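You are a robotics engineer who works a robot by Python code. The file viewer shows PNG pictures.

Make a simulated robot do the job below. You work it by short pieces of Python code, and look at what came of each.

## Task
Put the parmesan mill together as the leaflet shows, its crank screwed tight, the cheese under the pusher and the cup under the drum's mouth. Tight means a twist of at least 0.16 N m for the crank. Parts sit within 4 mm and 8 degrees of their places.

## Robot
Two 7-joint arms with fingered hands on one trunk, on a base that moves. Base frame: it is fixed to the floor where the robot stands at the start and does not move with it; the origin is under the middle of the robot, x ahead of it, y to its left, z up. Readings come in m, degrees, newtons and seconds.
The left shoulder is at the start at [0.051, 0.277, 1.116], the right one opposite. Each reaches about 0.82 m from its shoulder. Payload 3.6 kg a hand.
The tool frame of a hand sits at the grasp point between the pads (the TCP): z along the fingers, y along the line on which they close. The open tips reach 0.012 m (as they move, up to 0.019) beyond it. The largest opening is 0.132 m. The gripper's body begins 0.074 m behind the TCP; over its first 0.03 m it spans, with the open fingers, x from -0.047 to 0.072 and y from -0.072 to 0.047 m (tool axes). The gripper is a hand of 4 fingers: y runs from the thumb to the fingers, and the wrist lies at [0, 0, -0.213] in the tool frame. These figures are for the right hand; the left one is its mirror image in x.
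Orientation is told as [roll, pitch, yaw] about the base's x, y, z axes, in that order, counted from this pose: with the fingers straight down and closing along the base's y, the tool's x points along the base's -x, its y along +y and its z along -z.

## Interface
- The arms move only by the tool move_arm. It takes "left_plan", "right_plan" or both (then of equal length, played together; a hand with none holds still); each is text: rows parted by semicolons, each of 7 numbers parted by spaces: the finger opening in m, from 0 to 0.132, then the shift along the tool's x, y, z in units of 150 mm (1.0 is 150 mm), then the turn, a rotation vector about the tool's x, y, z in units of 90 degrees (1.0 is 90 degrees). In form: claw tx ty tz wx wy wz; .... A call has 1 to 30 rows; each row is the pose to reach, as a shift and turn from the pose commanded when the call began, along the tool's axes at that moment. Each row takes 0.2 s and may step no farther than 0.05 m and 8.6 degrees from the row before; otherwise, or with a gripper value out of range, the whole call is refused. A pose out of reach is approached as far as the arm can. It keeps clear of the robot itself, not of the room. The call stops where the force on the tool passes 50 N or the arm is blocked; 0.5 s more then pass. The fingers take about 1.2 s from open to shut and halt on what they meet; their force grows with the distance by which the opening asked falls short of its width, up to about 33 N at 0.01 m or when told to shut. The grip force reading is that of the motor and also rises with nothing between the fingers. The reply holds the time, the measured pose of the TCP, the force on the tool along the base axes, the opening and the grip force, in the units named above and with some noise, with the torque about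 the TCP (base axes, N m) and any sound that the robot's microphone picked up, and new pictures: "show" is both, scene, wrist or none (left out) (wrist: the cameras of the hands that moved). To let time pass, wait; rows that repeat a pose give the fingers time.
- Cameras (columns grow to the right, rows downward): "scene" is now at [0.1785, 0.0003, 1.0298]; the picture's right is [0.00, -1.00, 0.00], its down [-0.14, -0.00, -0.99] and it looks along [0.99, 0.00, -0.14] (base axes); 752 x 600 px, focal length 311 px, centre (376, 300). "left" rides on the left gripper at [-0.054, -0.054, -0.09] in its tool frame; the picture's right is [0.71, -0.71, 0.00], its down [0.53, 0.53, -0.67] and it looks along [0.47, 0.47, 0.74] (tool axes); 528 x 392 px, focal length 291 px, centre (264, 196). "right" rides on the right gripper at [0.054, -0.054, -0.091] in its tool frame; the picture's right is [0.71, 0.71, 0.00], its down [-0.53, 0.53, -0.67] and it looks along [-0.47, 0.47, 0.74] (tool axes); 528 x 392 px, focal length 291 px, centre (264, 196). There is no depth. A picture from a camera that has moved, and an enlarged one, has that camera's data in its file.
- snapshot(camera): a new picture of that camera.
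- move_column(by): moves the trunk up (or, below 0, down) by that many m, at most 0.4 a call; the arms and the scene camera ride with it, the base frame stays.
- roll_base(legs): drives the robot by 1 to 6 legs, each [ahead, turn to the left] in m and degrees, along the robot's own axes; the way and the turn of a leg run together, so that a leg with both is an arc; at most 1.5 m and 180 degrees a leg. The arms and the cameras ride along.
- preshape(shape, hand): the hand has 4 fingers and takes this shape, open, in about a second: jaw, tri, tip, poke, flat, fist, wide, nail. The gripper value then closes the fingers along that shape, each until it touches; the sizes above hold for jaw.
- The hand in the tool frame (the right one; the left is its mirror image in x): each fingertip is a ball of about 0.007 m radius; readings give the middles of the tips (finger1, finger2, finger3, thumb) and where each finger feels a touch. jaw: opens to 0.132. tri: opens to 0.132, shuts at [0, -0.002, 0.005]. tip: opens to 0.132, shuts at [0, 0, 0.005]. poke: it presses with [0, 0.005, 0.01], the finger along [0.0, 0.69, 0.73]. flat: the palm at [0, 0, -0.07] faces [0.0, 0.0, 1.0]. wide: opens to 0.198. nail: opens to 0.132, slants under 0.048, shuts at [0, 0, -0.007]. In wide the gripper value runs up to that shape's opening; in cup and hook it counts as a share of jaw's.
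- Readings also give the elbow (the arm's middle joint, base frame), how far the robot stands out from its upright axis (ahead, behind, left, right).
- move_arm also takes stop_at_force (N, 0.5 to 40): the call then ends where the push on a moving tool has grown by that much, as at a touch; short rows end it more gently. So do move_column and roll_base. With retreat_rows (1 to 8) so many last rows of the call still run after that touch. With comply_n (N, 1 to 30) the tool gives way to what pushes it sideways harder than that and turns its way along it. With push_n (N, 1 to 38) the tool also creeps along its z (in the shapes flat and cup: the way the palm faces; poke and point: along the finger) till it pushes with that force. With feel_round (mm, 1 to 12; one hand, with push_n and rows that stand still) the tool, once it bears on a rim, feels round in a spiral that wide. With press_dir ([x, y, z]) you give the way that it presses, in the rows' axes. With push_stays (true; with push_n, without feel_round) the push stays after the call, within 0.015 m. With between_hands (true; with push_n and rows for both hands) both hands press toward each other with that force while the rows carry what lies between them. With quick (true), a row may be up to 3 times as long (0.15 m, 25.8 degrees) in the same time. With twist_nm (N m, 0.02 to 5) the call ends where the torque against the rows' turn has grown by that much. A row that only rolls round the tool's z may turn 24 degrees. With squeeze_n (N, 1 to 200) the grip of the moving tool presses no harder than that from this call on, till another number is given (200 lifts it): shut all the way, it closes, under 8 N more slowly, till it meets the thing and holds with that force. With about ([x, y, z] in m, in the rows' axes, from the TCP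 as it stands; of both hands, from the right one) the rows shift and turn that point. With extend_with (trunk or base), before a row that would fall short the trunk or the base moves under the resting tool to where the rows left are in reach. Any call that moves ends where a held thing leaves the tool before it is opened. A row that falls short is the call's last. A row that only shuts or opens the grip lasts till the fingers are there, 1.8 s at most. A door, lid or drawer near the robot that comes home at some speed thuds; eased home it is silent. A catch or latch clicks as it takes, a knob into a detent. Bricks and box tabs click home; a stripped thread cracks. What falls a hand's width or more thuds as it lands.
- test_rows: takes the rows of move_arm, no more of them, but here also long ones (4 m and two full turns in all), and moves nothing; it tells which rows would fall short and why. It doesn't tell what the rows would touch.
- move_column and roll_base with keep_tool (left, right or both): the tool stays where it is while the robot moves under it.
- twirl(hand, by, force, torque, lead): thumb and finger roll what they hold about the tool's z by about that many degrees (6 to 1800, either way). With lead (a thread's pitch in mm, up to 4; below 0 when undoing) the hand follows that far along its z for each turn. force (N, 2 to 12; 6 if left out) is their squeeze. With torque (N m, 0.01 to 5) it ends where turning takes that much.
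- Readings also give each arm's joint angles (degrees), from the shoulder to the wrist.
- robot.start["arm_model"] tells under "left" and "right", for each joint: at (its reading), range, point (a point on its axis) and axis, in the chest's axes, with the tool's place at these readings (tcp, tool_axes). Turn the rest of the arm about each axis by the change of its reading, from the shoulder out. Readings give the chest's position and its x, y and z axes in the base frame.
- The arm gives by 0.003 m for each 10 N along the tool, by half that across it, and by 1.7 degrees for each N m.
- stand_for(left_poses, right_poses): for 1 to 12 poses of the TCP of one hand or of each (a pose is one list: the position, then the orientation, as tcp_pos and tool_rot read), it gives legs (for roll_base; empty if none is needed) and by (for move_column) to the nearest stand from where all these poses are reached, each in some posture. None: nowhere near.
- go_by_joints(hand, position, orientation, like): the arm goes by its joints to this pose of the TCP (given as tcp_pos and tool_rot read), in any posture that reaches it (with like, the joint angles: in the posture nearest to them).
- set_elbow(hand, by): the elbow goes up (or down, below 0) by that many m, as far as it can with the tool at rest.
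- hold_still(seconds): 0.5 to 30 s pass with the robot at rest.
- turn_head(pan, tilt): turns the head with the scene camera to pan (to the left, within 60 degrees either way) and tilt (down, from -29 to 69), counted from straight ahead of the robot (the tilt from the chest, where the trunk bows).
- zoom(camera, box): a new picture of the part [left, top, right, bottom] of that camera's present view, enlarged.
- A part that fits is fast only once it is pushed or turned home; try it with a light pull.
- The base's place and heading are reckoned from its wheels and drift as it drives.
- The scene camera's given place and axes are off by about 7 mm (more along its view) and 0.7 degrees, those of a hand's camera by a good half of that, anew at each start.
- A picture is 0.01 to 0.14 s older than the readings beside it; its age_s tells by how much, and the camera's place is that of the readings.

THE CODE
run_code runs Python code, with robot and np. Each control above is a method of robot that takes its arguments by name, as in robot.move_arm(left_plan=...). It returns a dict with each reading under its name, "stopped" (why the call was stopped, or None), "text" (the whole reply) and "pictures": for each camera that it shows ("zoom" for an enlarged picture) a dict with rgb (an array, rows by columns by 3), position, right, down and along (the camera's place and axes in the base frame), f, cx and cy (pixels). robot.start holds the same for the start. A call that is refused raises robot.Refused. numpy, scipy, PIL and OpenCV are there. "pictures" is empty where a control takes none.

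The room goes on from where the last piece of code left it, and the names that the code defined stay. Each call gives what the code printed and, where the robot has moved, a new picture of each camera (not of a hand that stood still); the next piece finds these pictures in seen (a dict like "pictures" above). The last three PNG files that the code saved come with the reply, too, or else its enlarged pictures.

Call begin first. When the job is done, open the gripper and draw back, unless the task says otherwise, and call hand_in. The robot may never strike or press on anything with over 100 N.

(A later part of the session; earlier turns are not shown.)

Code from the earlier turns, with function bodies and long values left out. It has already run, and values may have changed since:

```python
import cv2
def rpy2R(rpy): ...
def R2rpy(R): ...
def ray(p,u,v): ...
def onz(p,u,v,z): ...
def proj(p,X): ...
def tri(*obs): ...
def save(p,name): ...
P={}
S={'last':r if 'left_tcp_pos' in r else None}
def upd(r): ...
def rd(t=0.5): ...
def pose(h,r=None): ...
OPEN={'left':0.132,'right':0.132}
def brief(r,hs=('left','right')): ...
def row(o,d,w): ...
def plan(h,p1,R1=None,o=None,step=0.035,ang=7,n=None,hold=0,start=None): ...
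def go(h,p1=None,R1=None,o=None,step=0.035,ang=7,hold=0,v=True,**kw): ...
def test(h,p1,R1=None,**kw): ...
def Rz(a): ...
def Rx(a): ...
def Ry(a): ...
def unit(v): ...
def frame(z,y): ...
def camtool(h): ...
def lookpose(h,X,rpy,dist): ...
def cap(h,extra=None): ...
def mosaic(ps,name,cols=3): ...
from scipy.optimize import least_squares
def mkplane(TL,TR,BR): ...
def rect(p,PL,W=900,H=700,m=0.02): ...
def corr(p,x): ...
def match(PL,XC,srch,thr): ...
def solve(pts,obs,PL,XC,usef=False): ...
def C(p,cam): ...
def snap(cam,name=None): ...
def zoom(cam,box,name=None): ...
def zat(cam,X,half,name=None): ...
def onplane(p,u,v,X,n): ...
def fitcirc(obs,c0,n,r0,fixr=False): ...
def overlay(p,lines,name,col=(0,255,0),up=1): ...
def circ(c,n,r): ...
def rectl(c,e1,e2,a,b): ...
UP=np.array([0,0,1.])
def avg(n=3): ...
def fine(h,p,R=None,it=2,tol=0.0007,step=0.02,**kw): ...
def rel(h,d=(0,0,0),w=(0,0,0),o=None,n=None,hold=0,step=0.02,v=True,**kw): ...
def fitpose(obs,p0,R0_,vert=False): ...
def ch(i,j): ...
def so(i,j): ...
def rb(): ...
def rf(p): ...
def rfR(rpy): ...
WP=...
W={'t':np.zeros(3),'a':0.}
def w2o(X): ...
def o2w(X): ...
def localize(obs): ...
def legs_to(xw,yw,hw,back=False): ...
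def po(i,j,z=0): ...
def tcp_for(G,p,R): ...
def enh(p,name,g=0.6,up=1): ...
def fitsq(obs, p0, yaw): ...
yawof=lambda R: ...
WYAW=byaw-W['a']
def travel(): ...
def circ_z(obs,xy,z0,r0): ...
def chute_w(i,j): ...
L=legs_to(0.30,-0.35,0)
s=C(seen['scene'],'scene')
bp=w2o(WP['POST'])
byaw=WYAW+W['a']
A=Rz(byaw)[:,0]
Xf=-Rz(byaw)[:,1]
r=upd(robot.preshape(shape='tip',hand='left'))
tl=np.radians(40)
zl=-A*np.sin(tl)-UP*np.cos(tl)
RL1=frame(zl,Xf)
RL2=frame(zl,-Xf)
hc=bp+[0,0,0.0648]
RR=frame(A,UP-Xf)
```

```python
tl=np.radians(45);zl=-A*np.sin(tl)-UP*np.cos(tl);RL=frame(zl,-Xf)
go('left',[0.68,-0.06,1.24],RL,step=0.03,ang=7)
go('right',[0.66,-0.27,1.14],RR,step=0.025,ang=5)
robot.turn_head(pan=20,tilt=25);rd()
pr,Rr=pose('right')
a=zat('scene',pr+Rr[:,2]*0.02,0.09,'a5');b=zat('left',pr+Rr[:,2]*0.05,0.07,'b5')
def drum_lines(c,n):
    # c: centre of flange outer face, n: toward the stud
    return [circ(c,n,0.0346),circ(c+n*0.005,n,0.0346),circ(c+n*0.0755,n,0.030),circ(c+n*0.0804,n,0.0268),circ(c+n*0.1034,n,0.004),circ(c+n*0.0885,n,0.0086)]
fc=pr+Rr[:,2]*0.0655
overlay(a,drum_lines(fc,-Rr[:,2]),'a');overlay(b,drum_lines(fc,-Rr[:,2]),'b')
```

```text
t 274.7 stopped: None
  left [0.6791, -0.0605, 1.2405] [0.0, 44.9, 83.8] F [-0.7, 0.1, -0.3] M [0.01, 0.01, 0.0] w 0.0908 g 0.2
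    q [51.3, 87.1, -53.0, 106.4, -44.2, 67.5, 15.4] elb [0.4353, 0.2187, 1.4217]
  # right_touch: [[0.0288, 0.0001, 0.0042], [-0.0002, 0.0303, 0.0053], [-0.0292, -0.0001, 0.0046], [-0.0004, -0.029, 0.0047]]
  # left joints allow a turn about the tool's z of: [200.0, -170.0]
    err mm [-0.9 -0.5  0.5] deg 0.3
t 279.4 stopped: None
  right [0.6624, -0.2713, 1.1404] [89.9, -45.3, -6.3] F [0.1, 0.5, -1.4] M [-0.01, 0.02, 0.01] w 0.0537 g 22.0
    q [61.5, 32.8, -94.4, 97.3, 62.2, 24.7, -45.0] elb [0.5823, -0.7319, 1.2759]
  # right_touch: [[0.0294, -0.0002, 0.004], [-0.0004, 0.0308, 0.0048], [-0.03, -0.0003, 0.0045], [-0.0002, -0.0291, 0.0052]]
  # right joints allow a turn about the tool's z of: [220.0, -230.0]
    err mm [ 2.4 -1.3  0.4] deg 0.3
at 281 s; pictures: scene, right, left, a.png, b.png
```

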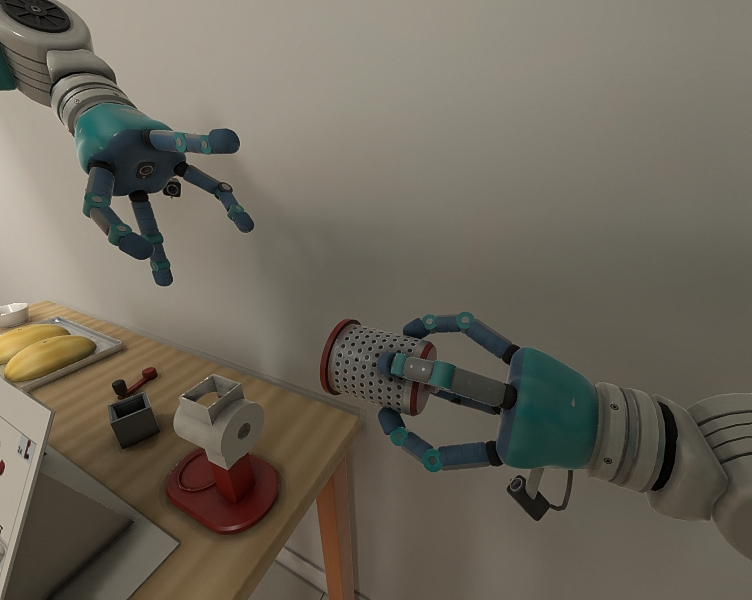

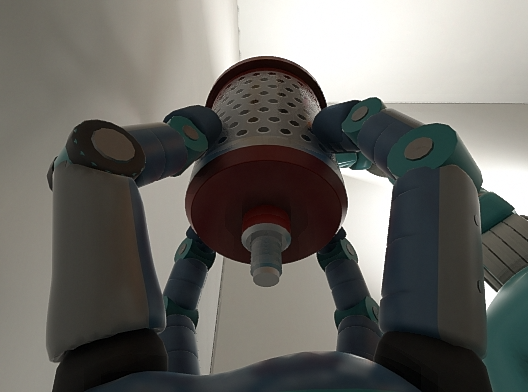

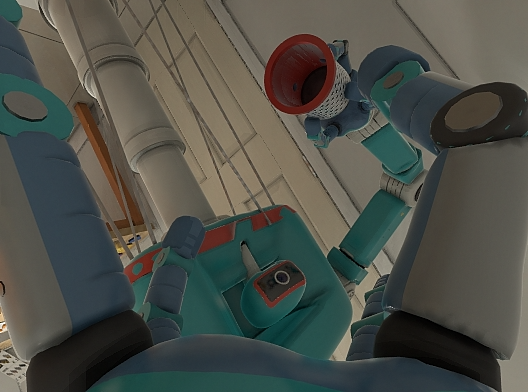

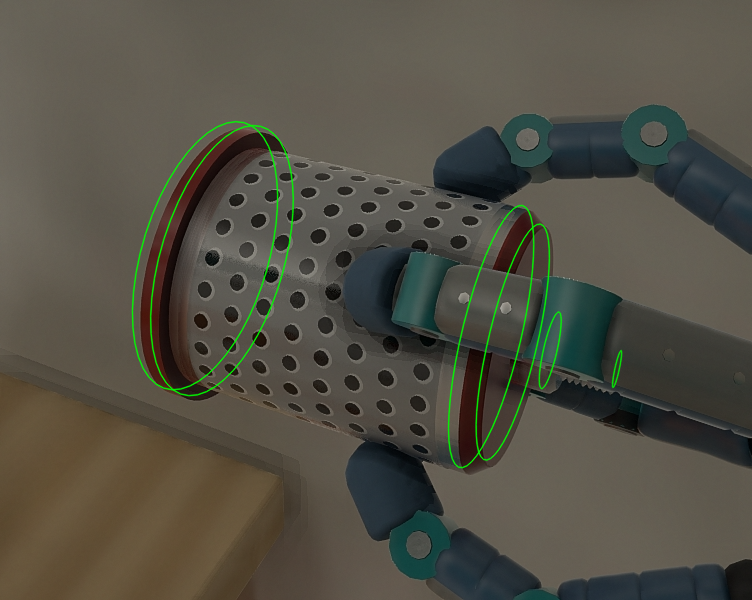

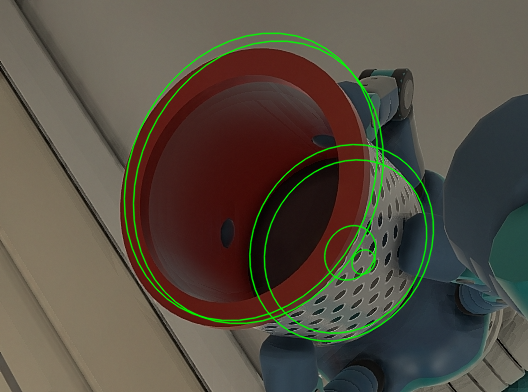

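```python
def circ_res(p,uv,c,n,r):
    q=proj(p,circ_d(c,n,r));out=[]
    for u in uv:
        d=q-np.array(u);i=np.argmin((d**2).sum(1));t=q[(i+1)%len(q)]-q[i-1];t/=np.linalg.norm(t)
        out.append((d[i,0]*t[1]-d[i,1]*t[0])*((c-p['position'])@p['along'])/p['f'])
    return out
def circ_d(c,n,r):
    n=unit(n);e1=unit(np.cross(n,[0.3,0.5,0.8]));e2=np.cross(n,e1);t=np.linspace(0,2*np.pi,720,endpoint=False)[:,None]
    return np.array(c)+r*(np.cos(t)*e1+np.sin(t)*e2)
def fitaxial(obs,c0,n0,freen=True,wn=0.02):
    "obs: (pic, offset along n, radius, [uv...])"
    e1=unit(np.cross(n0,[0.3,0.5,0.8]));e2=np.cross(n0,e1)
    def un(x): return c0+x[:3],unit(n0+e1*x[3]+e2*x[4])
    def f(x):
        c,n=un(x);rs=[]
        for p,s_,r_,uv in obs:
            if r_==0:
                o,d=ray(p,*uv[0]);X=c+n*s_;rs+=list((X-o)-d*((X-o)@d))
            else: rs+=circ_res(p,uv,c+n*s_,n,r_)
        return np.array(rs+list(x[3:5]*(wn*0.1 if freen else 1)))
    s=least_squares(f,np.zeros(5),x_scale=0.001,diff_step=None);print('rms mm',round(np.sqrt(np.mean(s.fun**2))*1000,2),'max',round(np.abs(s.fun).max()*1000,2))
    return un(s.x)
fc,dn=fitaxial([(b,0,0.0346,[(120,215),(150,110),(265,48),(345,95),(368,170),(330,270),(235,327),(160,305)]),(a,0,0.0346,[(139,310),(165,205),(215,145),(160,378)]),(a,0.0755,0.030,[(460,420),(505,240),(466,468)])],fc,-Rr[:,2])
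print(fc,dn,Rr.T@(fc-pr))
im=overlay(a,drum_lines(fc,dn),'a');overlay(b,drum_lines(fc,dn),'b')
gp=fc+dn*0.0145
pl=gp-zl*0.005
r=go('left',pl-zl*0.075,RL,o=0.092,step=0.02,v=False)
r=fine('left',pl-zl*0.03,RL,it=1,step=0.008,stop_at_force=4)
r=fine('left',pl,RL,it=2,step=0.005,stop_at_force=4)
a=zat('scene',gp,0.09,'a5')
```

```text
rms mm 0.87 max 2.93
[ 0.6661 -0.2097  1.1391] [-0.111  -0.9932  0.0339] [0.0032 0.0015 0.0614]
left at [ 0.6665 -0.1978  1.1639] err [-0.8  1.7 -0.5] deg 0.3 F [-0.01, 0.12, 0.24] M [0.02, 0.003, 0.0] w 0.0917
left at [ 0.6643 -0.222   1.1427] err [-0.6 -1.4 -0.5] deg 0.37 F [-0.19, 0.28, 0.02] M [-0.003, -0.01, 0.007] w 0.0917
at 292 s; pictures: scene, left, a.png, b.png
```

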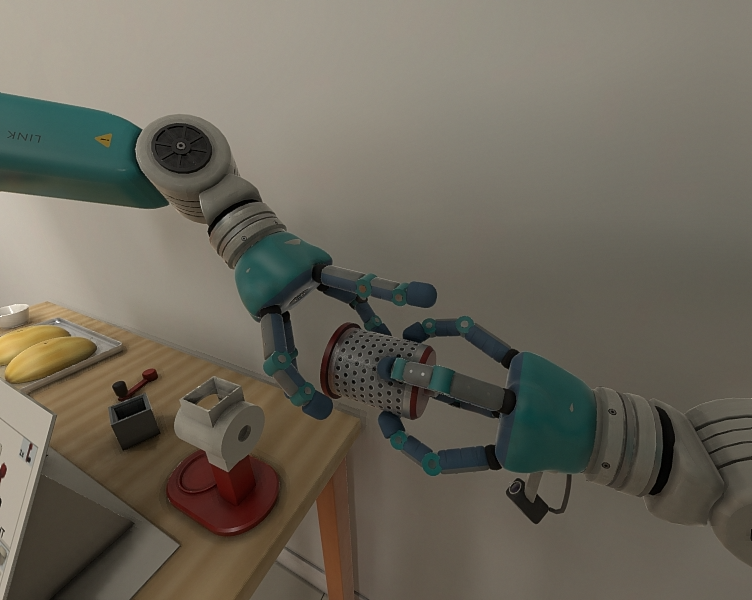

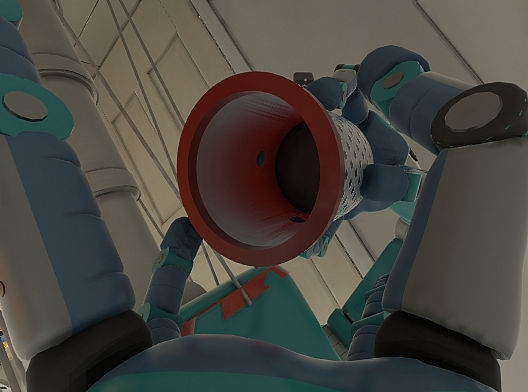

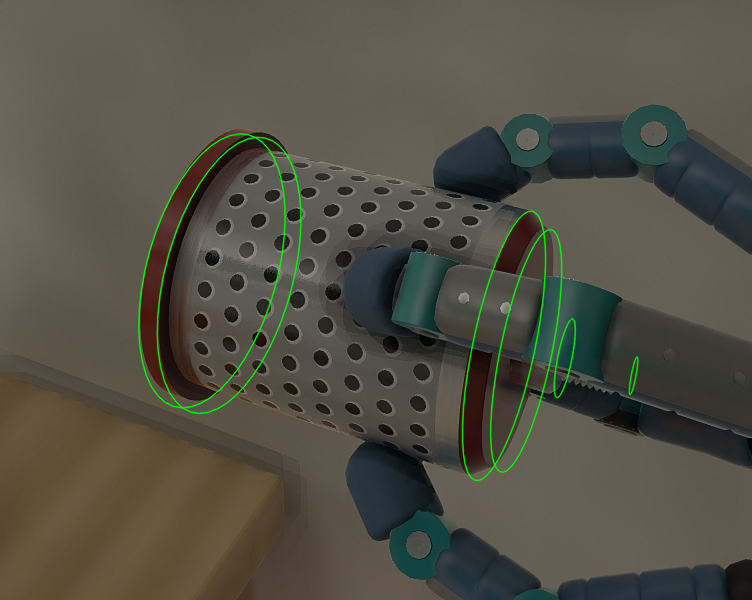

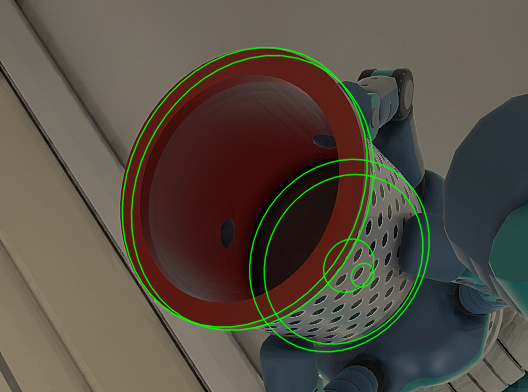

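```python
def redmask(p):
    im=np.asarray(p['rgb']).astype(float);im=cv2.GaussianBlur(im,(0,0),0.8)
    return ((im[...,0]>1.55*im[...,1])&(im[...,0]>1.55*im[...,2])&(im[...,0]>25)).astype(np.uint8)
def contour_near(p,c,n,r,tol,mask=None,k=60):
    m=redmask(p) if mask is None else mask
    cs,_=cv2.findContours(m,cv2.RETR_EXTERNAL,cv2.CHAIN_APPROX_NONE);pts=np.vstack([x.reshape(-1,2) for x in cs])+0.5
    q=proj(p,circ_d(c,n,r));d=np.sqrt(((pts[:,None]-q[None])**2).sum(2).min(1));pts=pts[d<tol]
    cen=q.mean(0);pts=pts+0.5*(pts-cen)/np.linalg.norm(pts-cen,axis=1)[:,None]
    return pts[np.linspace(0,len(pts)-1,min(k,len(pts))).astype(int)]
b=zoom('left',[130,60,390,280],'b5');a=P['a5']
pl_,Rl_=pose('left')
uv=contour_near(b,fc,dn,0.0346,16)
for rad in(0.034,0.0346):
    c_,n_=fitaxial([(b,0,rad,uv)],fc,dn);print(rad,c_,n_,Rl_.T@(c_-pl_))
overlay(b,[circ(c_,n_,0.0346)],'b',up=2);overlay(a,drum_lines(c_,n_),'a')
```

```text
rms mm 0.6 max 2.32
0.034 [ 0.6675 -0.2072  1.1401] [-0.0961 -0.9954  0.0046] [-0.0125 -0.0014 -0.0088]
rms mm 0.61 max 2.36
0.0346 [ 0.6665 -0.2086  1.1396] [-0.0961 -0.9954  0.0046] [-0.0118 -0.0006 -0.0074]
at 292 s; pictures: b.png, a.png
```

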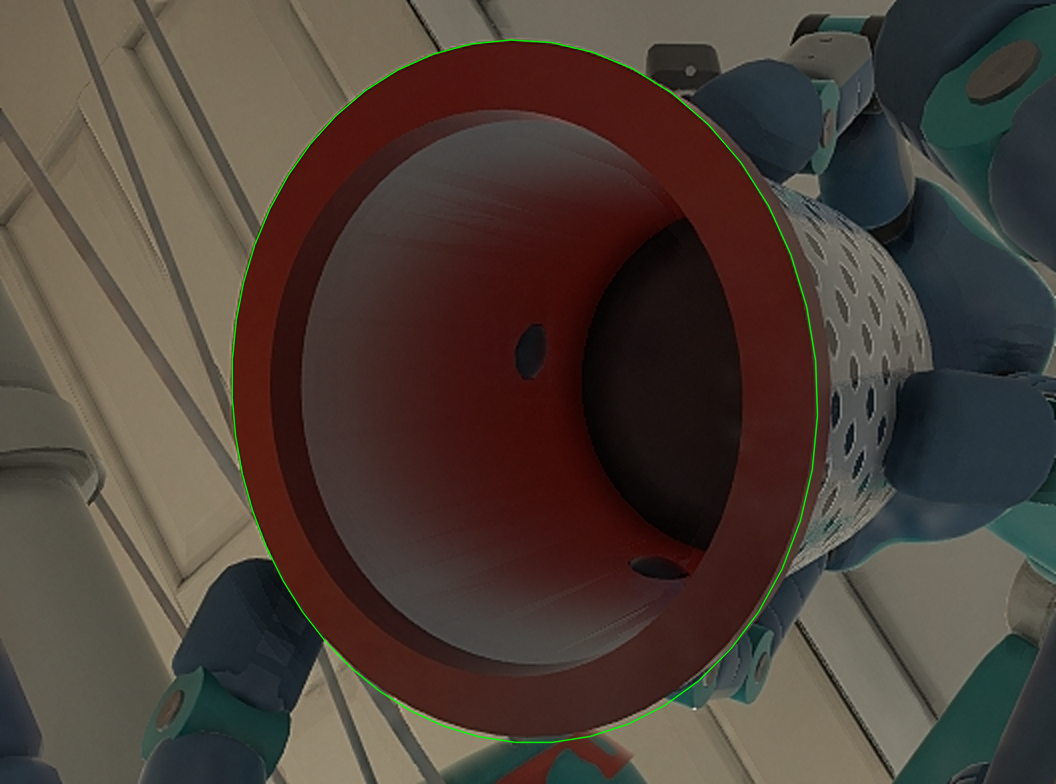

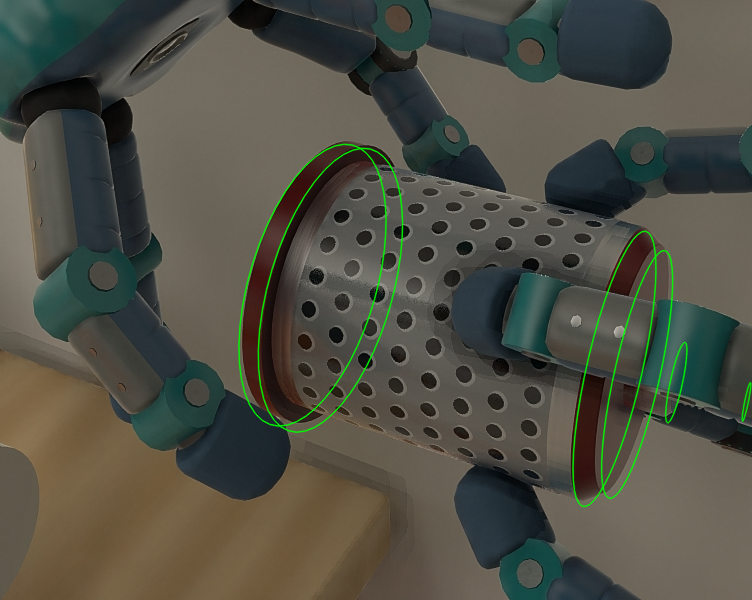

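```python
rel('left',A*0.003+Xf*0.0008,v=False)
r=rel('left',o=0.0,hold=2,squeeze_n=28);print(r['left_fingertips'],r['right_contact_force'])
b0=zoom('left',[130,60,390,280])
if r['left_gripper_force']>15 and r['left_gripper_width']>0.05:
    r=rel('right',o=0.067,hold=2);r=rd(3);print(r['left_mean force'],r['right_mean force']);brief(r,('left',))
a=zat('scene',gp,0.09,'a5');b=zoom('left',[130,60,390,280],'b5')
```

```text
t 296.0 stopped: None
  left [0.6645, -0.2198, 1.143] [0.3, 45.1, 83.1] F [-3.8, -0.4, -0.6] M [0.03, 0.01, -0.14] w 0.0544 g 28.1
    q [54.6, 64.6, -66.4, 113.8, -69.5, 47.4, 37.8] elb [0.5191, 0.1668, 1.3482]
  # left_touch: [-, [-0.0001, 0.0246, 0.0042], -, [-0.0012, -0.036, 0.0009]]
  # right_touch: [[0.0289, 0.0, 0.0039], [-0.0003, 0.0297, 0.0045], [-0.0301, 0.0006, 0.0053], [0.0005, -0.0298, 0.0051]]
  # left joints allow a turn about the tool's z of: [210.0, -220.0]
[[-0.0776, 0.0, 0.0039], [-0.0004, 0.028, 0.004], [0.0814, -0.0004, 0.0022], [0.0002, -0.0378, 0.004]] [3.7, 1.0, -1.0]
t 297.6 stopped: None
  right [0.6614, -0.2701, 1.1405] [89.8, -45.1, -6.3] F [-0.5, 0.3, 1.0] M [0.0, 0.0, 0.0] w 0.0668 g 0.1
    q [61.3, 32.5, -94.7, 96.8, 62.0, 25.1, -44.8] elb [0.5799, -0.7305, 1.2757]
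  # left_touch: [-, [-0.0004, 0.0239, 0.004], -, [-0.0011, -0.036, 0.0016]]
  # right joints allow a turn about the tool's z of: [220.0, -230.0]
[-0.04, -0.02, 0.13] [-0.14, -0.01, -0.04]
t 300.6 stopped: None
  left [0.6671, -0.2207, 1.1423] [0.2, 45.1, 83.3] F [0.2, -0.1, -0.1] M [0.01, -0.01, -0.03] w 0.0545 g 27.7
    q [54.7, 64.6, -66.4, 113.7, -69.7, 47.2, 38.0] elb [0.5191, 0.1668, 1.3482]
  # left_touch: [-, [-0.0004, 0.0242, 0.0046], -, [-0.0013, -0.0358, 0.0024]]
at 301 s; pictures: scene, right, left, 335_zoom.png, 339_zoom.png, 340_zoom.png
```

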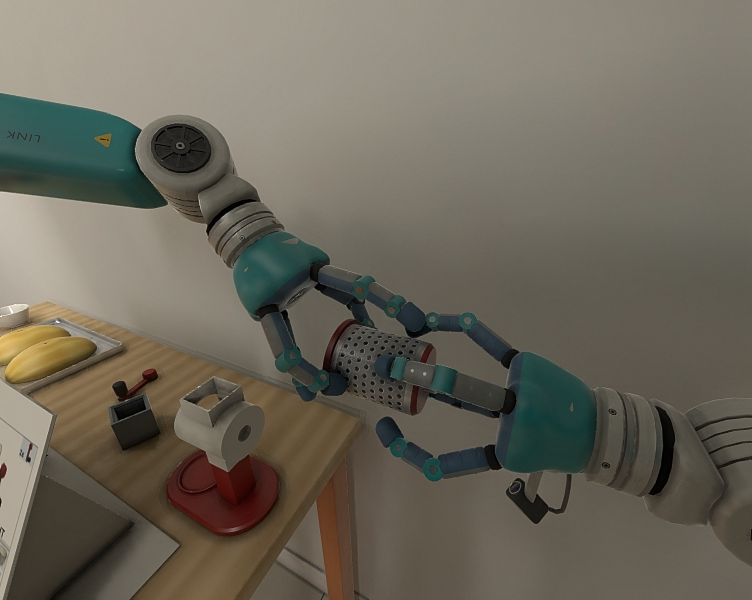

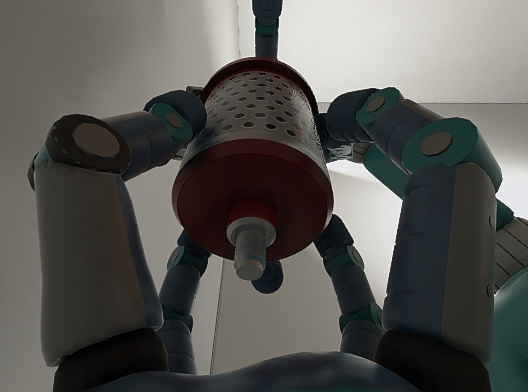

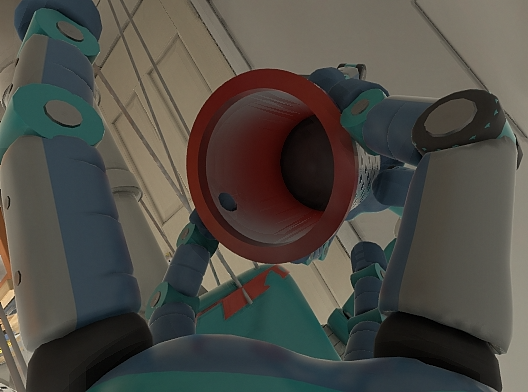

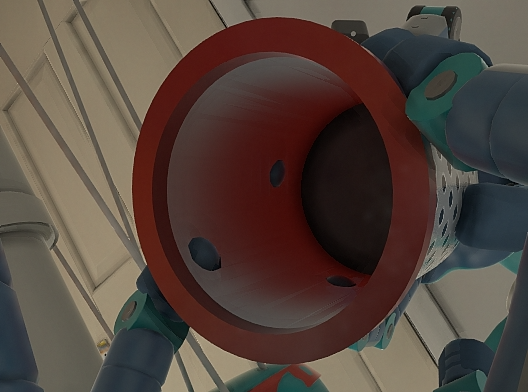

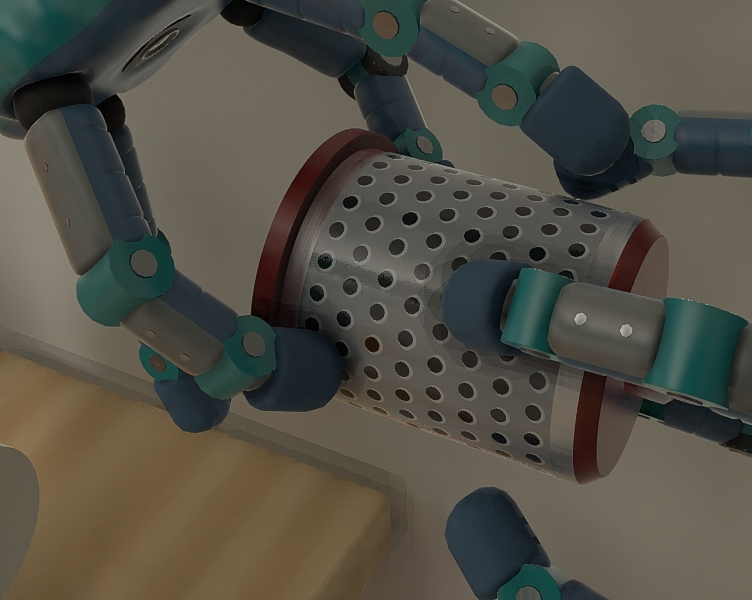

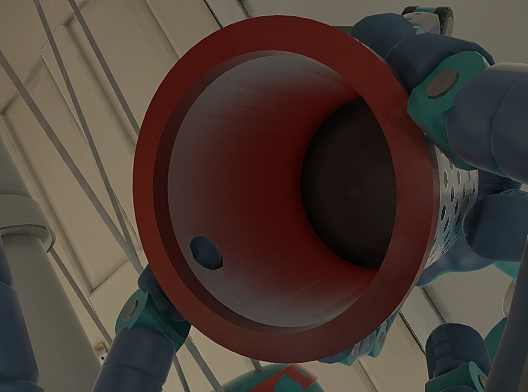

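```python
print(S['last']['left_fingertips'])
r=rel('left',o=0.045,hold=4);print(r['left_fingertips'])
r=rd(2);print(r['left_fingertips'],r['left_gripper_force'])
```

```text
[[-0.0764, 0.0005, 0.0035], [0.0, 0.0272, 0.0037], [0.0749, 0.0003, 0.0045], [0.0, -0.039, 0.0043]]
t 301.8 stopped: None
  left [0.6671, -0.2207, 1.1423] [0.2, 45.1, 83.3] F [-0.2, -0.4, -0.1] M [0.06, 0.02, 0.02] w 0.0544 g 28.2
    q [54.7, 64.6, -66.4, 113.7, -69.7, 47.2, 38.0] elb [0.5191, 0.1668, 1.3482]
  # left_touch: [-, [0.0002, 0.0243, 0.0044], -, [-0.0011, -0.036, 0.002]]
  # left joints allow a turn about the tool's z of: [210.0, -220.0]
[[-0.0764, 0.0005, 0.0035], [0.0, 0.0272, 0.0037], [0.0749, 0.0003, 0.0045], [0.0, -0.039, 0.0043]]
[[-0.0764, 0.0005, 0.0035], [0.0, 0.0272, 0.0037], [0.0749, 0.0003, 0.0045], [0.0, -0.039, 0.0043]] 27.7
at 304 s; pictures: scene
```

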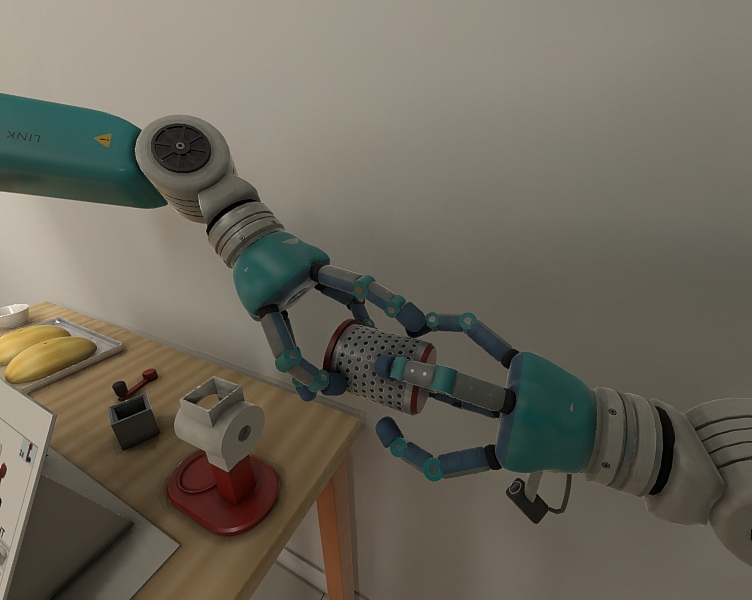

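```python
r=rel('right',o=0.0,hold=2,squeeze_n=22);print(r['right_fingertips'])
assert r['right_gripper_force']>15 and r['right_gripper_width']>0.05
r=rel('left',o=0.092,hold=3,v=False)
tl=np.radians(60);zl=-A*np.sin(tl)-UP*np.cos(tl);RL=frame(zl,-Xf)
p0,_=pose('left');c0=p0+pose('left')[1][:,2]*0.005
r=go('left',c0-zl*0.005,RL,ang=3,stop_at_force=4)
b=zoom('left',[130,40,410,280],'b5');pl_,Rl_=pose('left')
uv=contour_near(b,fc,dn,0.0346,45)
c_,n_=fitaxial([(b,0,0.0343,uv)],fc,dn);print(c_,n_,Rl_.T@(c_-pl_))
overlay(b,[circ(c_,n_,0.0343)],'b')
```

```text
t 305.1 stopped: None
  right [0.6611, -0.2701, 1.1405] [89.7, -45.0, -6.3] F [-0.8, -0.1, -0.1] M [0.01, 0.02, 0.0] w 0.0567 g 22.2
    q [61.3, 32.5, -94.7, 96.8, 62.0, 25.1, -44.8] elb [0.5799, -0.7305, 1.2757]
  # left_touch: [-, [-0.0009, 0.0241, 0.0043], -, [-0.001, -0.0356, 0.0022]]
  # right_touch: [[0.0252, -0.0001, 0.005], [-0.0001, 0.0248, 0.0047], [-0.0347, 0.0, 0.0059], [-0.0012, -0.0344, 0.0055]]
  # right joints allow a turn about the tool's z of: [220.0, -230.0]
[[0.0291, 0.0, 0.0051], [-0.0006, 0.0296, 0.0055], [-0.0381, 0.0003, 0.0048], [-0.0005, -0.0379, 0.0052]]
t 308.9 stopped: None
  left [0.6667, -0.2181, 1.1426] [-0.9, 59.9, 82.9] F [-0.5, -0.7, -0.3] M [-0.01, -0.04, -0.02] w 0.092 g 0.0
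    q [41.9, 63.1, -57.2, 108.6, -54.4, 46.0, 17.7] elb [0.4902, 0.172, 1.3052]
  # right_touch: [[0.0251, -0.0012, 0.0036], [0.0002, 0.0249, 0.0044], [-0.0341, 0.0, 0.0052], [-0.0011, -0.0338, 0.0049]]
  # left joints allow a turn about the tool's z of: [200.0, -240.0]
    err mm [-0.5  1.8  1.1] deg 0.5
rms mm 2.28 max 9.51
[ 0.6738 -0.207   1.1399] [-0.1866 -0.9663  0.1776] [-0.0083 -0.0059 -0.0088]
at 309 s; pictures: scene, right, left, b.png
```

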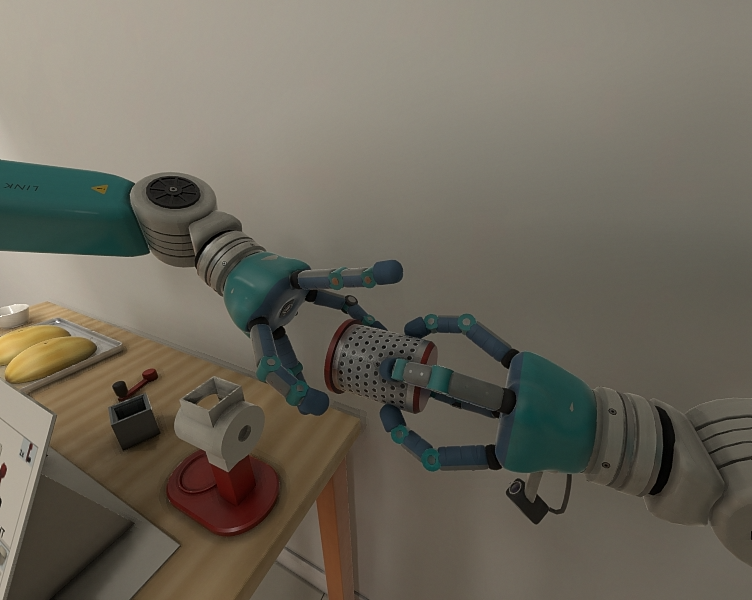

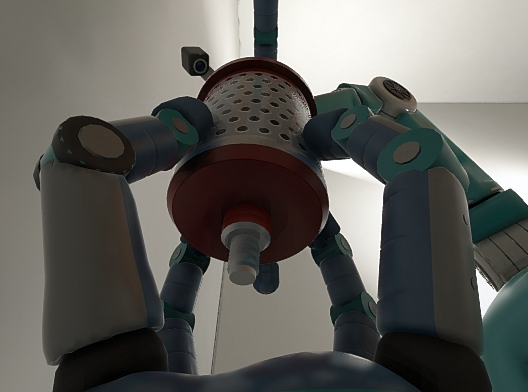

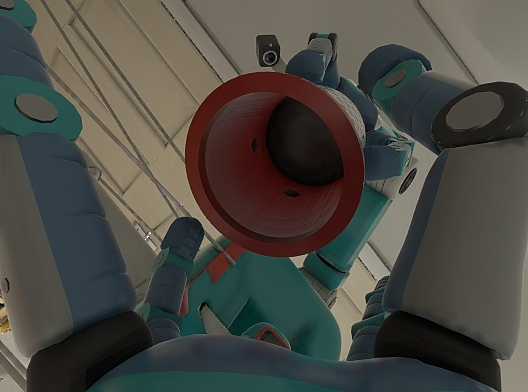

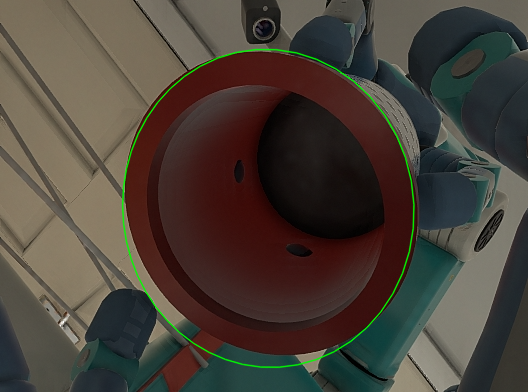

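```python
c_,n_=fitaxial([(b,0,0.0343,[(124,185),(150,110),(200,62),(255,51),(330,72),(400,150),(418,215),(390,305),(290,355),(200,335),(145,275)])],fc,dn)
uv=contour_near(b,c_,n_,0.0343,5)
c_,n_=fitaxial([(b,0,0.0343,uv)],c_,n_);print(c_,n_,Rl_.T@(c_-pl_))
gp=c_-A*0.018;d=gp-(pl_+Rl_[:,2]*0.005);print('shift',d)
rel('left',d,step=0.003,stop_at_force=4,v=False)
r=rel('left',o=0.0,hold=2,squeeze_n=28);print(r['left_fingertips'],r['right_contact_force'])
if r['left_gripper_force']>15 and r['left_gripper_width']>0.05:
    r=rel('right',o=0.078,hold=2);r=rd(3);print(r['left_mean force'],r['right_mean force'],r['left_fingertips']);brief(r,('left',))
a=zat('scene',gp,0.09,'a5')
```

```text
rms mm 0.33 max 0.62
rms mm 0.12 max 0.72
[ 0.6732 -0.2092  1.1412] [-0.096  -0.9954 -0.0061] [-0.006  -0.0054 -0.0075]
shift [ 0.0049 -0.0047  0.0011]
t 313.1 stopped: None
  left [0.6691, -0.2236, 1.1434] [-0.8, 59.9, 82.9] F [-3.7, -0.6, -0.4] M [0.01, -0.02, -0.02] w 0.0547 g 27.6
    q [42.8, 62.1, -57.6, 108.0, -54.9, 46.1, 18.4] elb [0.4954, 0.1676, 1.3036]
  # left_touch: [-, [-0.0002, 0.0244, 0.0045], -, [0.0004, -0.0362, 0.0022]]
  # right_touch: [[0.0245, -0.0008, 0.0054], [0.0003, 0.0247, 0.005], [-0.0333, 0.0002, 0.0048], [-0.0005, -0.0343, 0.0051]]
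  # left joints allow a turn about the tool's z of: [200.0, -240.0]
[[-0.0775, 0.0008, 0.0032], [0.0001, 0.0276, 0.004], [0.0809, -0.0004, 0.0019], [0.0006, -0.0397, 0.0039]] [3.2, 0.6, -0.2]
t 314.7 stopped: None
  right [0.6607, -0.2705, 1.1405] [89.8, -45.1, -6.4] F [-0.6, -0.1, 0.3] M [0.0, -0.06, -0.01] w 0.0775 g 0.1
    q [61.3, 32.4, -94.7, 96.7, 62.0, 25.1, -44.7] elb [0.5799, -0.7305, 1.2757]
  # left_touch: [-, [0.0002, 0.024, 0.0044], -, [0.0001, -0.0364, 0.0024]]
  # right joints allow a turn about the tool's z of: [220.0, -230.0]
[0.22, 0.03, 0.03] [-0.07, 0.02, -0.08] [[-0.0751, 0.0004, 0.0039], [0.0001, 0.0276, 0.004], [0.0747, -0.0004, 0.004], [0.0006, -0.0397, 0.0039]]
t 317.7 stopped: None
  left [0.6717, -0.2233, 1.1448] [-0.8, 59.9, 82.9] F [-0.2, 0.1, -0.2] M [0.01, -0.02, -0.02] w 0.0547 g 28.2
    q [42.9, 62.1, -57.6, 107.9, -54.9, 45.9, 18.5] elb [0.4954, 0.1676, 1.3036]
  # left_touch: [-, [0.0004, 0.0237, 0.0044], -, [-0.0002, -0.0361, 0.0023]]
at 318 s; pictures: scene, right, left, 355_zoom.png
```

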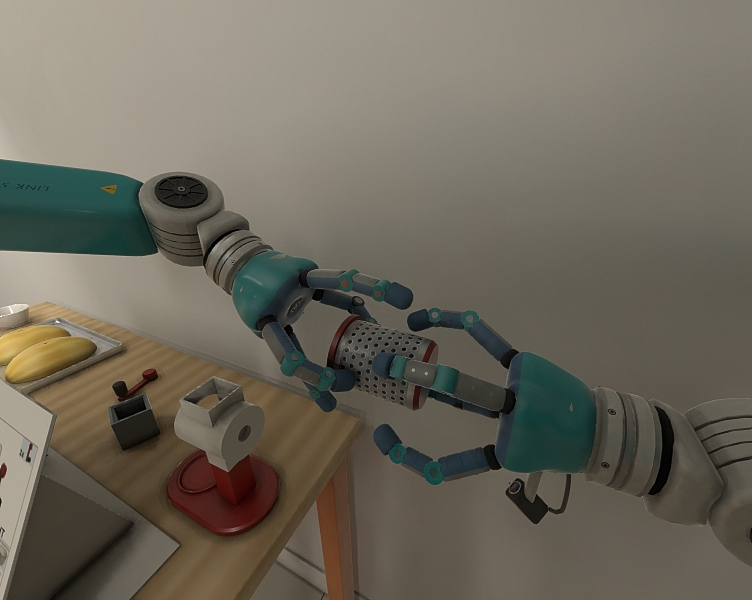

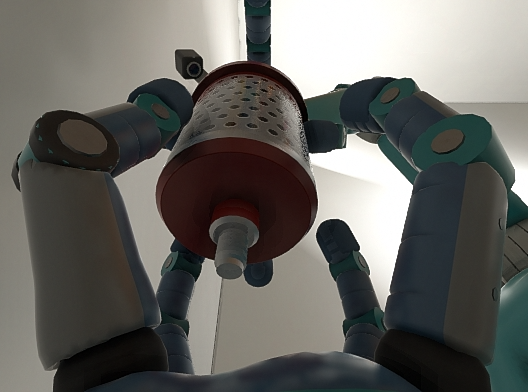

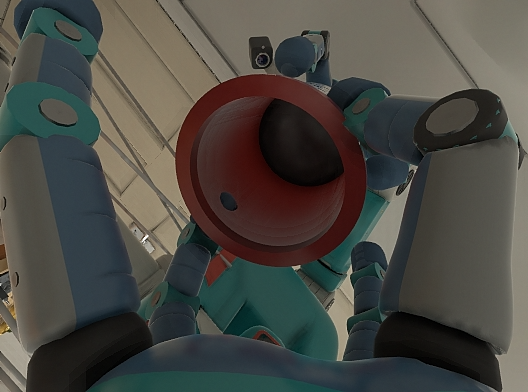

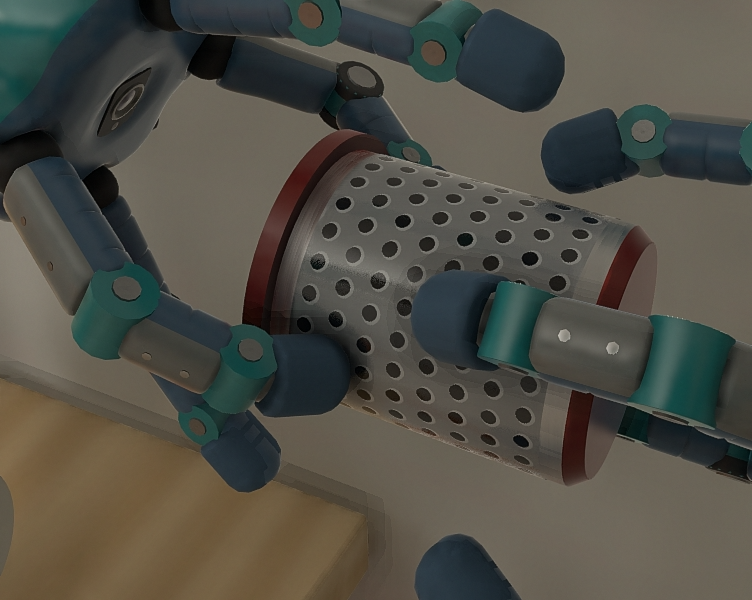

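```python
r=rel('right',o=0.11,hold=1,v=False)
r=rel('right',-A*0.10,step=0.012,stop_at_force=4)
rd();pl_,Rl_=pose('left')
b=zoom('left',[130,40,410,280],'b6')
c0=pl_+Rl_@[-0.009,-0.006,-0.0106]
uv=contour_near(b,c0,-A,0.0343,14)
c_,n_=fitaxial([(b,0,0.0343,uv)],c0,-A);uv=contour_near(b,c_,n_,0.0343,4);c_,n_=fitaxial([(b,0,0.0343,uv)],c_,n_);print(c_,n_)
a=zat('scene',c_-A*0.05,0.08,'a6');c=zat('right',c_-A*0.09,0.07,'c6')
overlay(b,[circ(c_,n_,0.0343)],'b');overlay(a,drum_lines(c_,n_),'a');overlay(c,drum_lines(c_,n_),'c')
```

```text
t 323.6 stopped: None
  right [0.649, -0.3684, 1.1396] [89.8, -45.1, -6.4] F [-1.1, 0.0, -0.5] M [0.0, 0.01, 0.0] w 0.109 g 0.1
    q [62.0, 47.7, -101.3, 105.3, 54.8, 33.6, -39.4] elb [0.559, -0.8038, 1.3174]
  # left_touch: [-, [0.0001, 0.0228, 0.0039], -, [0.0001, -0.0362, 0.002]]
  # right joints allow a turn about the tool's z of: [220.0, -230.0]
rms mm 0.11 max 0.41
rms mm 0.11 max 0.52
[ 0.6769 -0.2091  1.1445] [-0.107  -0.993  -0.0511]
at 324 s; pictures: scene, right, b.png, a.png, c.png
```

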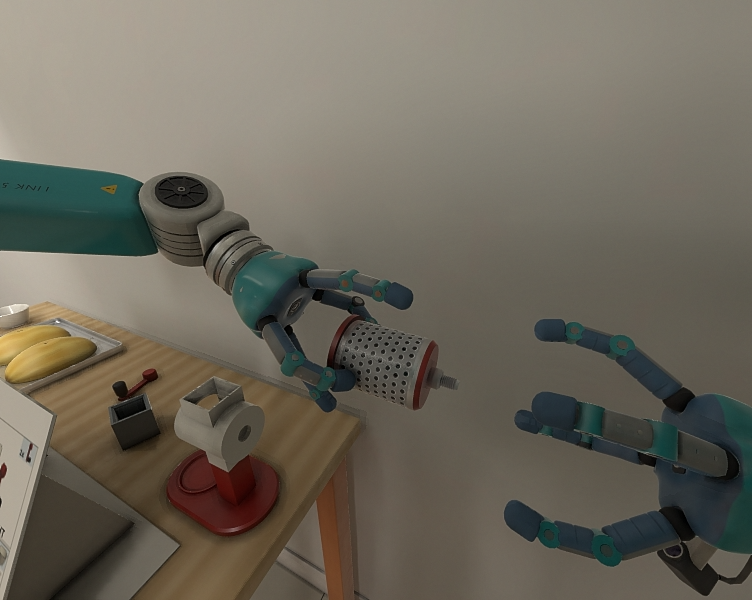

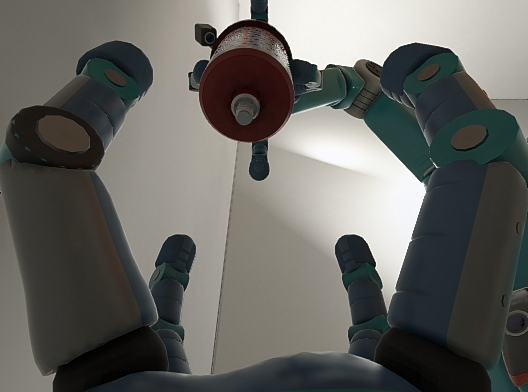

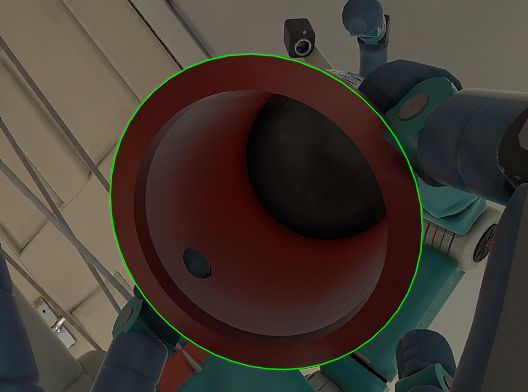

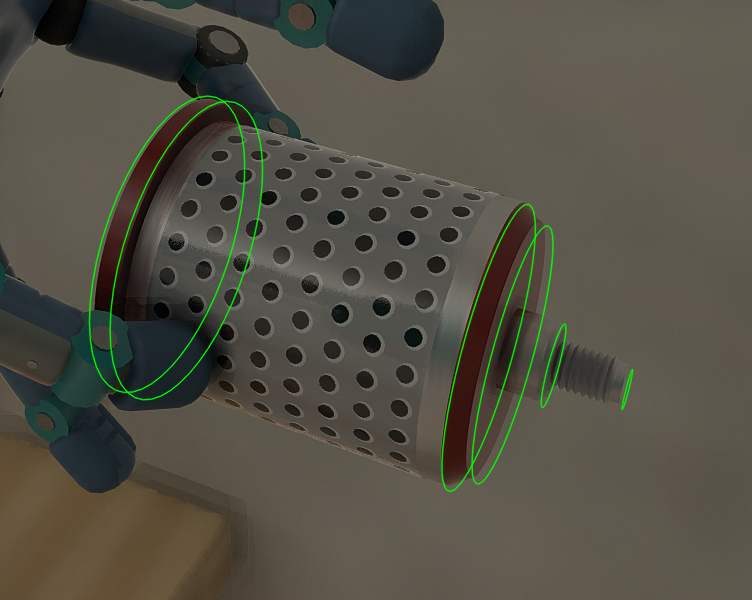

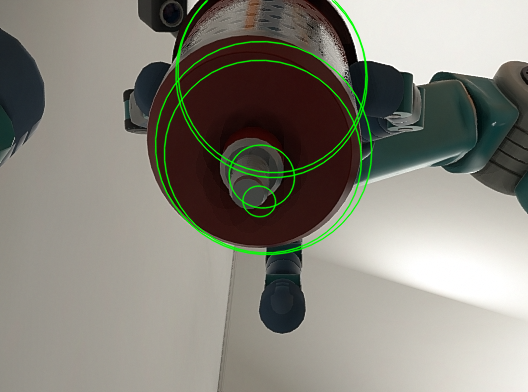

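```python
c_,n_=fitaxial([(b,0,0.0343,uv),(c,0.1034,0,[(247,194)]),(a,0.1034,0,[(626,386)])],c_,n_);print(c_,n_)
GD=(Rl_.T@(c_-pl_),Rl_.T@n_);print(GD)
go('left',[0.66,-0.12,1.27],None,step=0.015,v=False)
Rv=Rx(20)@rpy2R([0,0,40])
go('right',[0.64,-0.30,1.15],Rv,o=0.132,step=0.02,v=False)
r=upd(robot.move_column(by=-0.08))
r=upd(robot.roll_base(legs=[[0.06,0]]));brief(r);print(r['robot x, y, heading'],r['stands out'],r['chest position'])
r=upd(robot.turn_head(pan=45,tilt=30))
go('right',[0.70,-0.22,1.06],Rv,step=0.02,v=False);rd()
a=zat('scene',hc,0.09,'a7');b=zat('right',hc,0.09,'b7')
```

```text
rms mm 0.2 max 0.7
[ 0.677  -0.2085  1.1446] [-0.0831 -0.9944 -0.0649]
(array([-0.0078, -0.0038, -0.0131]), array([ 0.4439, -0.0264,  0.8957]))
t 332.1 stopped: None
  left [0.7173, -0.1219, 1.189] [-0.6, 60.0, 83.3] F [-0.8, -0.8, -0.2] M [0.02, 0.02, 0.01] w 0.0548 g 28.0
    q [36.6, 80.2, -34.8, 111.7, -39.6, 63.5, 18.7] elb [0.4931, 0.2185, 1.2916]
  right [0.698, -0.3024, 1.07] [15.6, -12.9, 38.1] F [0.5, -1.5, 0.2] M [0.0, -0.03, 0.0] w 0.1315 g 0.0
    q [78.7, 24.8, -74.3, 103.9, 80.1, -68.9, -37.2] elb [0.686, -0.6644, 1.2817]
  # left_touch: [-, [0.0003, 0.0231, 0.0037], -, [-0.0018, -0.0376, 0.0019]]
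[0.3388, -0.3509, -1.0] [0.464, 0.26, 0.642, 0.367] [0.3399, -0.3524, 1.3117]
at 335 s; pictures: scene, right, left, 374_zoom.png, 376_zoom.png
```

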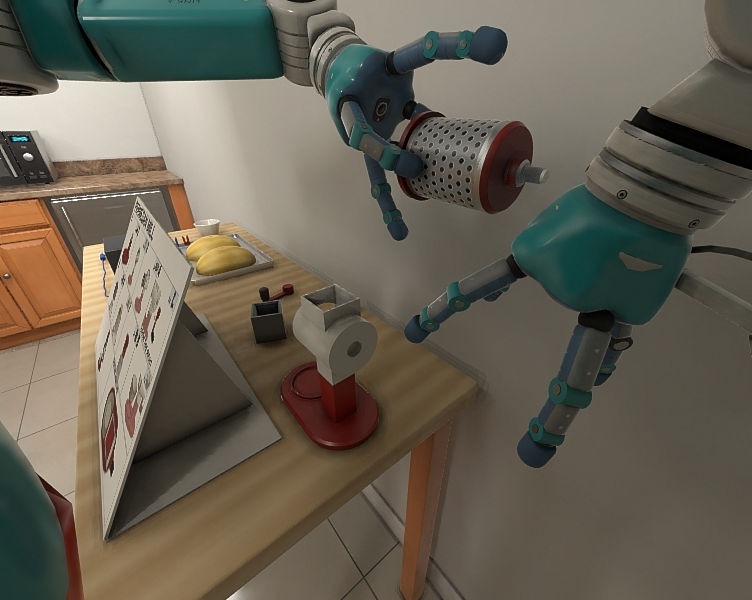

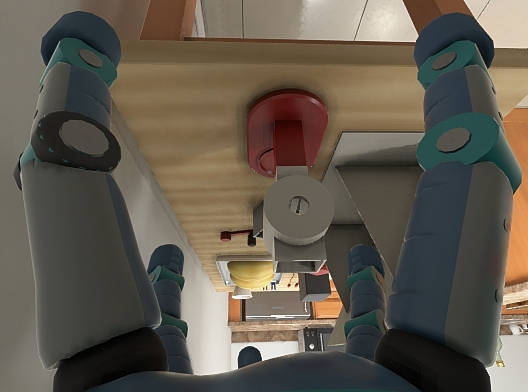

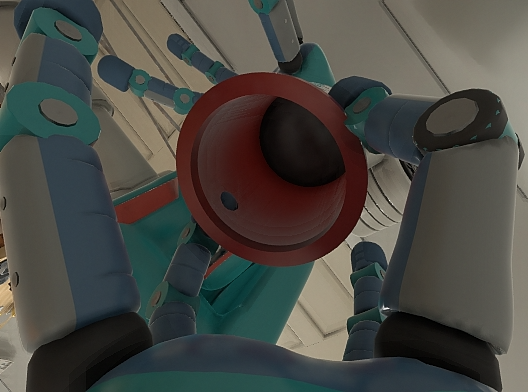

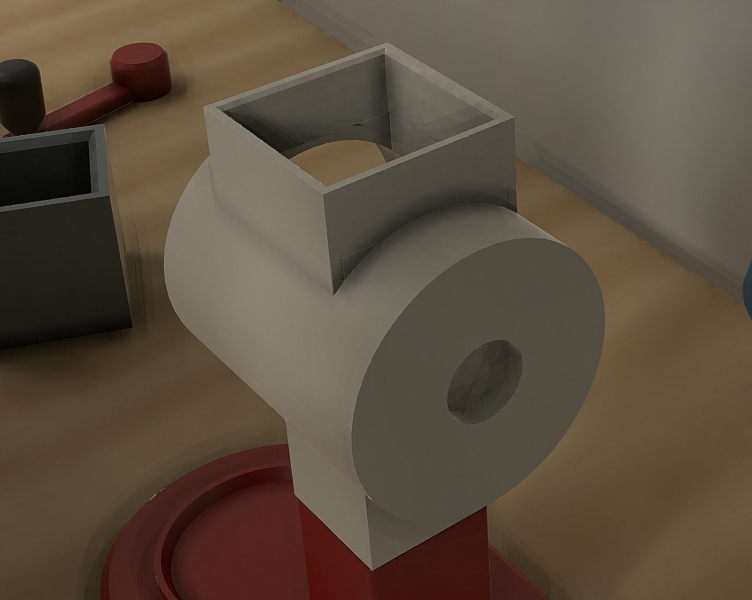

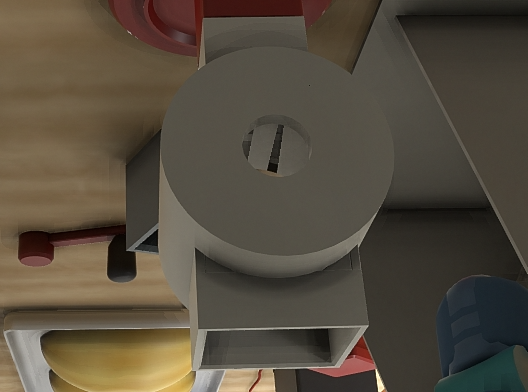

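```python
a,b=P['a7'],P['b7']
obs=[(a,ch(-1,1),(324,194)),(a,ch(1,1),(204,107)),(a,ch(1,-1),(387,43)),(a,ch(-1,-1),(514,117)),(b,ch(-1,1),(367,325)),(b,ch(-1,-1),(198,329)),(b,ch(1,-1),(193,368)),(b,ch(1,1),(339,368)),(a,so(-1,1),(372,570)),(a,so(1,1),(295,492)),(b,so(-1,1),(303,15)),(b,so(-1,-1),(204,17))]
hp,hR=fitpose(obs,bp+[0,0,0.115],Rz(byaw),vert=True);byaw=yawof(hR);print(hp,byaw)
A=hR[:,0];Xf=-hR[:,1];hc=hp-[0,0,0.0504]
print('hole',fitcirc([(a,[(447,398),(465,424),(522,362),(500,340)]),(b,[(242,146),(277,115),(311,146),(277,178)])],hc-A*0.044,A,0.01),hc-A*0.044)
W['a']=byaw-WYAW;W['t']=np.zeros(3);t_=hp-w2o(WP['POST']);t_[2]=0;W['t']=t_;print(W,w2o(WP['LTR']),w2o(WP['LTL']))
def drum_tcp(s):
    "left TCP pose for flange outer face at s along A from the housing centre"
    n=GD[1];yy=unit(np.array([0,1,0])-n*n[1]);Ft=np.stack([n,yy,np.cross(n,yy)],1)
    Fb=np.stack([-A,-Xf,np.cross(-A,-Xf)],1);R=Fb@Ft.T
    return hc+A*s-R@GD[0],R
def leafgap(h):
    p,R=pose(h);w=p-R[:,2]*0.213;e=np.array(S['last'][h+'_elbow'])
    L=np.linspace(w2o(WP['LTR']),w2o([0.616,0.422,1.105]),40)
    segs=np.vstack([np.linspace(e,w,30),np.linspace(w,p-R[:,2]*0.07,10)])
    return round(float(np.sqrt(((segs[:,None]-L[None])**2).sum(2)).min()),3),w.round(3)
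pt,Rt=drum_tcp(0.150);print(pt,R2rpy(Rt))
r=go('left',pt+[0,0,0.2],Rt,step=0.015,ang=3);print(leafgap('left'))
r=go('left',pt+[0,0,0.09],Rt,step=0.012,stop_at_force=5);print(leafgap('left'))
```

```text
fit res mm [0.7 0.6 0.7 0.7 1.3 1.2 0.3 1.6 1.4 0.7 0.6 0. ]
[ 0.6812 -0.016   1.0386] 85.3511179116219
hole (array([ 0.6774, -0.0596,  0.9886]), np.float64(0.010522873831338429), np.float64(0.0013921262408981509)) [ 0.6777 -0.0599  0.9882]
{'t': array([-0.0191,  0.005 ,  0.    ]), 'a': np.float64(-0.18847096681957964)} [0.5573 0.011  1.1061] [0.5872 0.4142 1.1113]
[0.688  0.1187 0.9894] [ 0.     63.6377 83.8381]
t 339.9 stopped: None
  left [0.6889, 0.1191, 1.1886] [-0.1, 64.0, 83.5] F [0.3, -0.2, -0.1] M [0.05, 0.01, -0.02] w 0.0557 g 27.7
    q [18.2, 91.4, -26.0, 75.8, -24.1, 99.7, -14.0] elb [0.4309, 0.2366, 1.3187]
  # left_touch: [-, [0.0012, 0.022, 0.0025], -, [-0.0008, -0.0377, 0.0022]]
  # left joints allow a turn about the tool's z of: [180.0, -190.0]
    err mm [ 0.9  0.4 -0.8] deg 0.4
(0.166, array([0.71 , 0.309, 1.282]))
t 344.6 stopped: None
  left [0.688, 0.117, 1.0798] [0.3, 63.3, 83.9] F [-0.5, 0.5, -0.8] M [0.01, 0.01, 0.0] w 0.0557 g 27.9
    q [16.3, 80.8, -30.7, 70.3, -33.3, 96.2, -22.4] elb [0.4415, 0.2283, 1.2623]
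  # left_touch: [-, [0.0006, 0.0212, 0.0028], -, [-0.0009, -0.0374, 0.002]]
  # left joints allow a turn about the tool's z of: [160.0, -210.0]
    err mm [-0.  -1.7  0.4] deg 0.4
(0.105, array([0.709, 0.306, 1.176]))
at 345 s; pictures: scene, left
```

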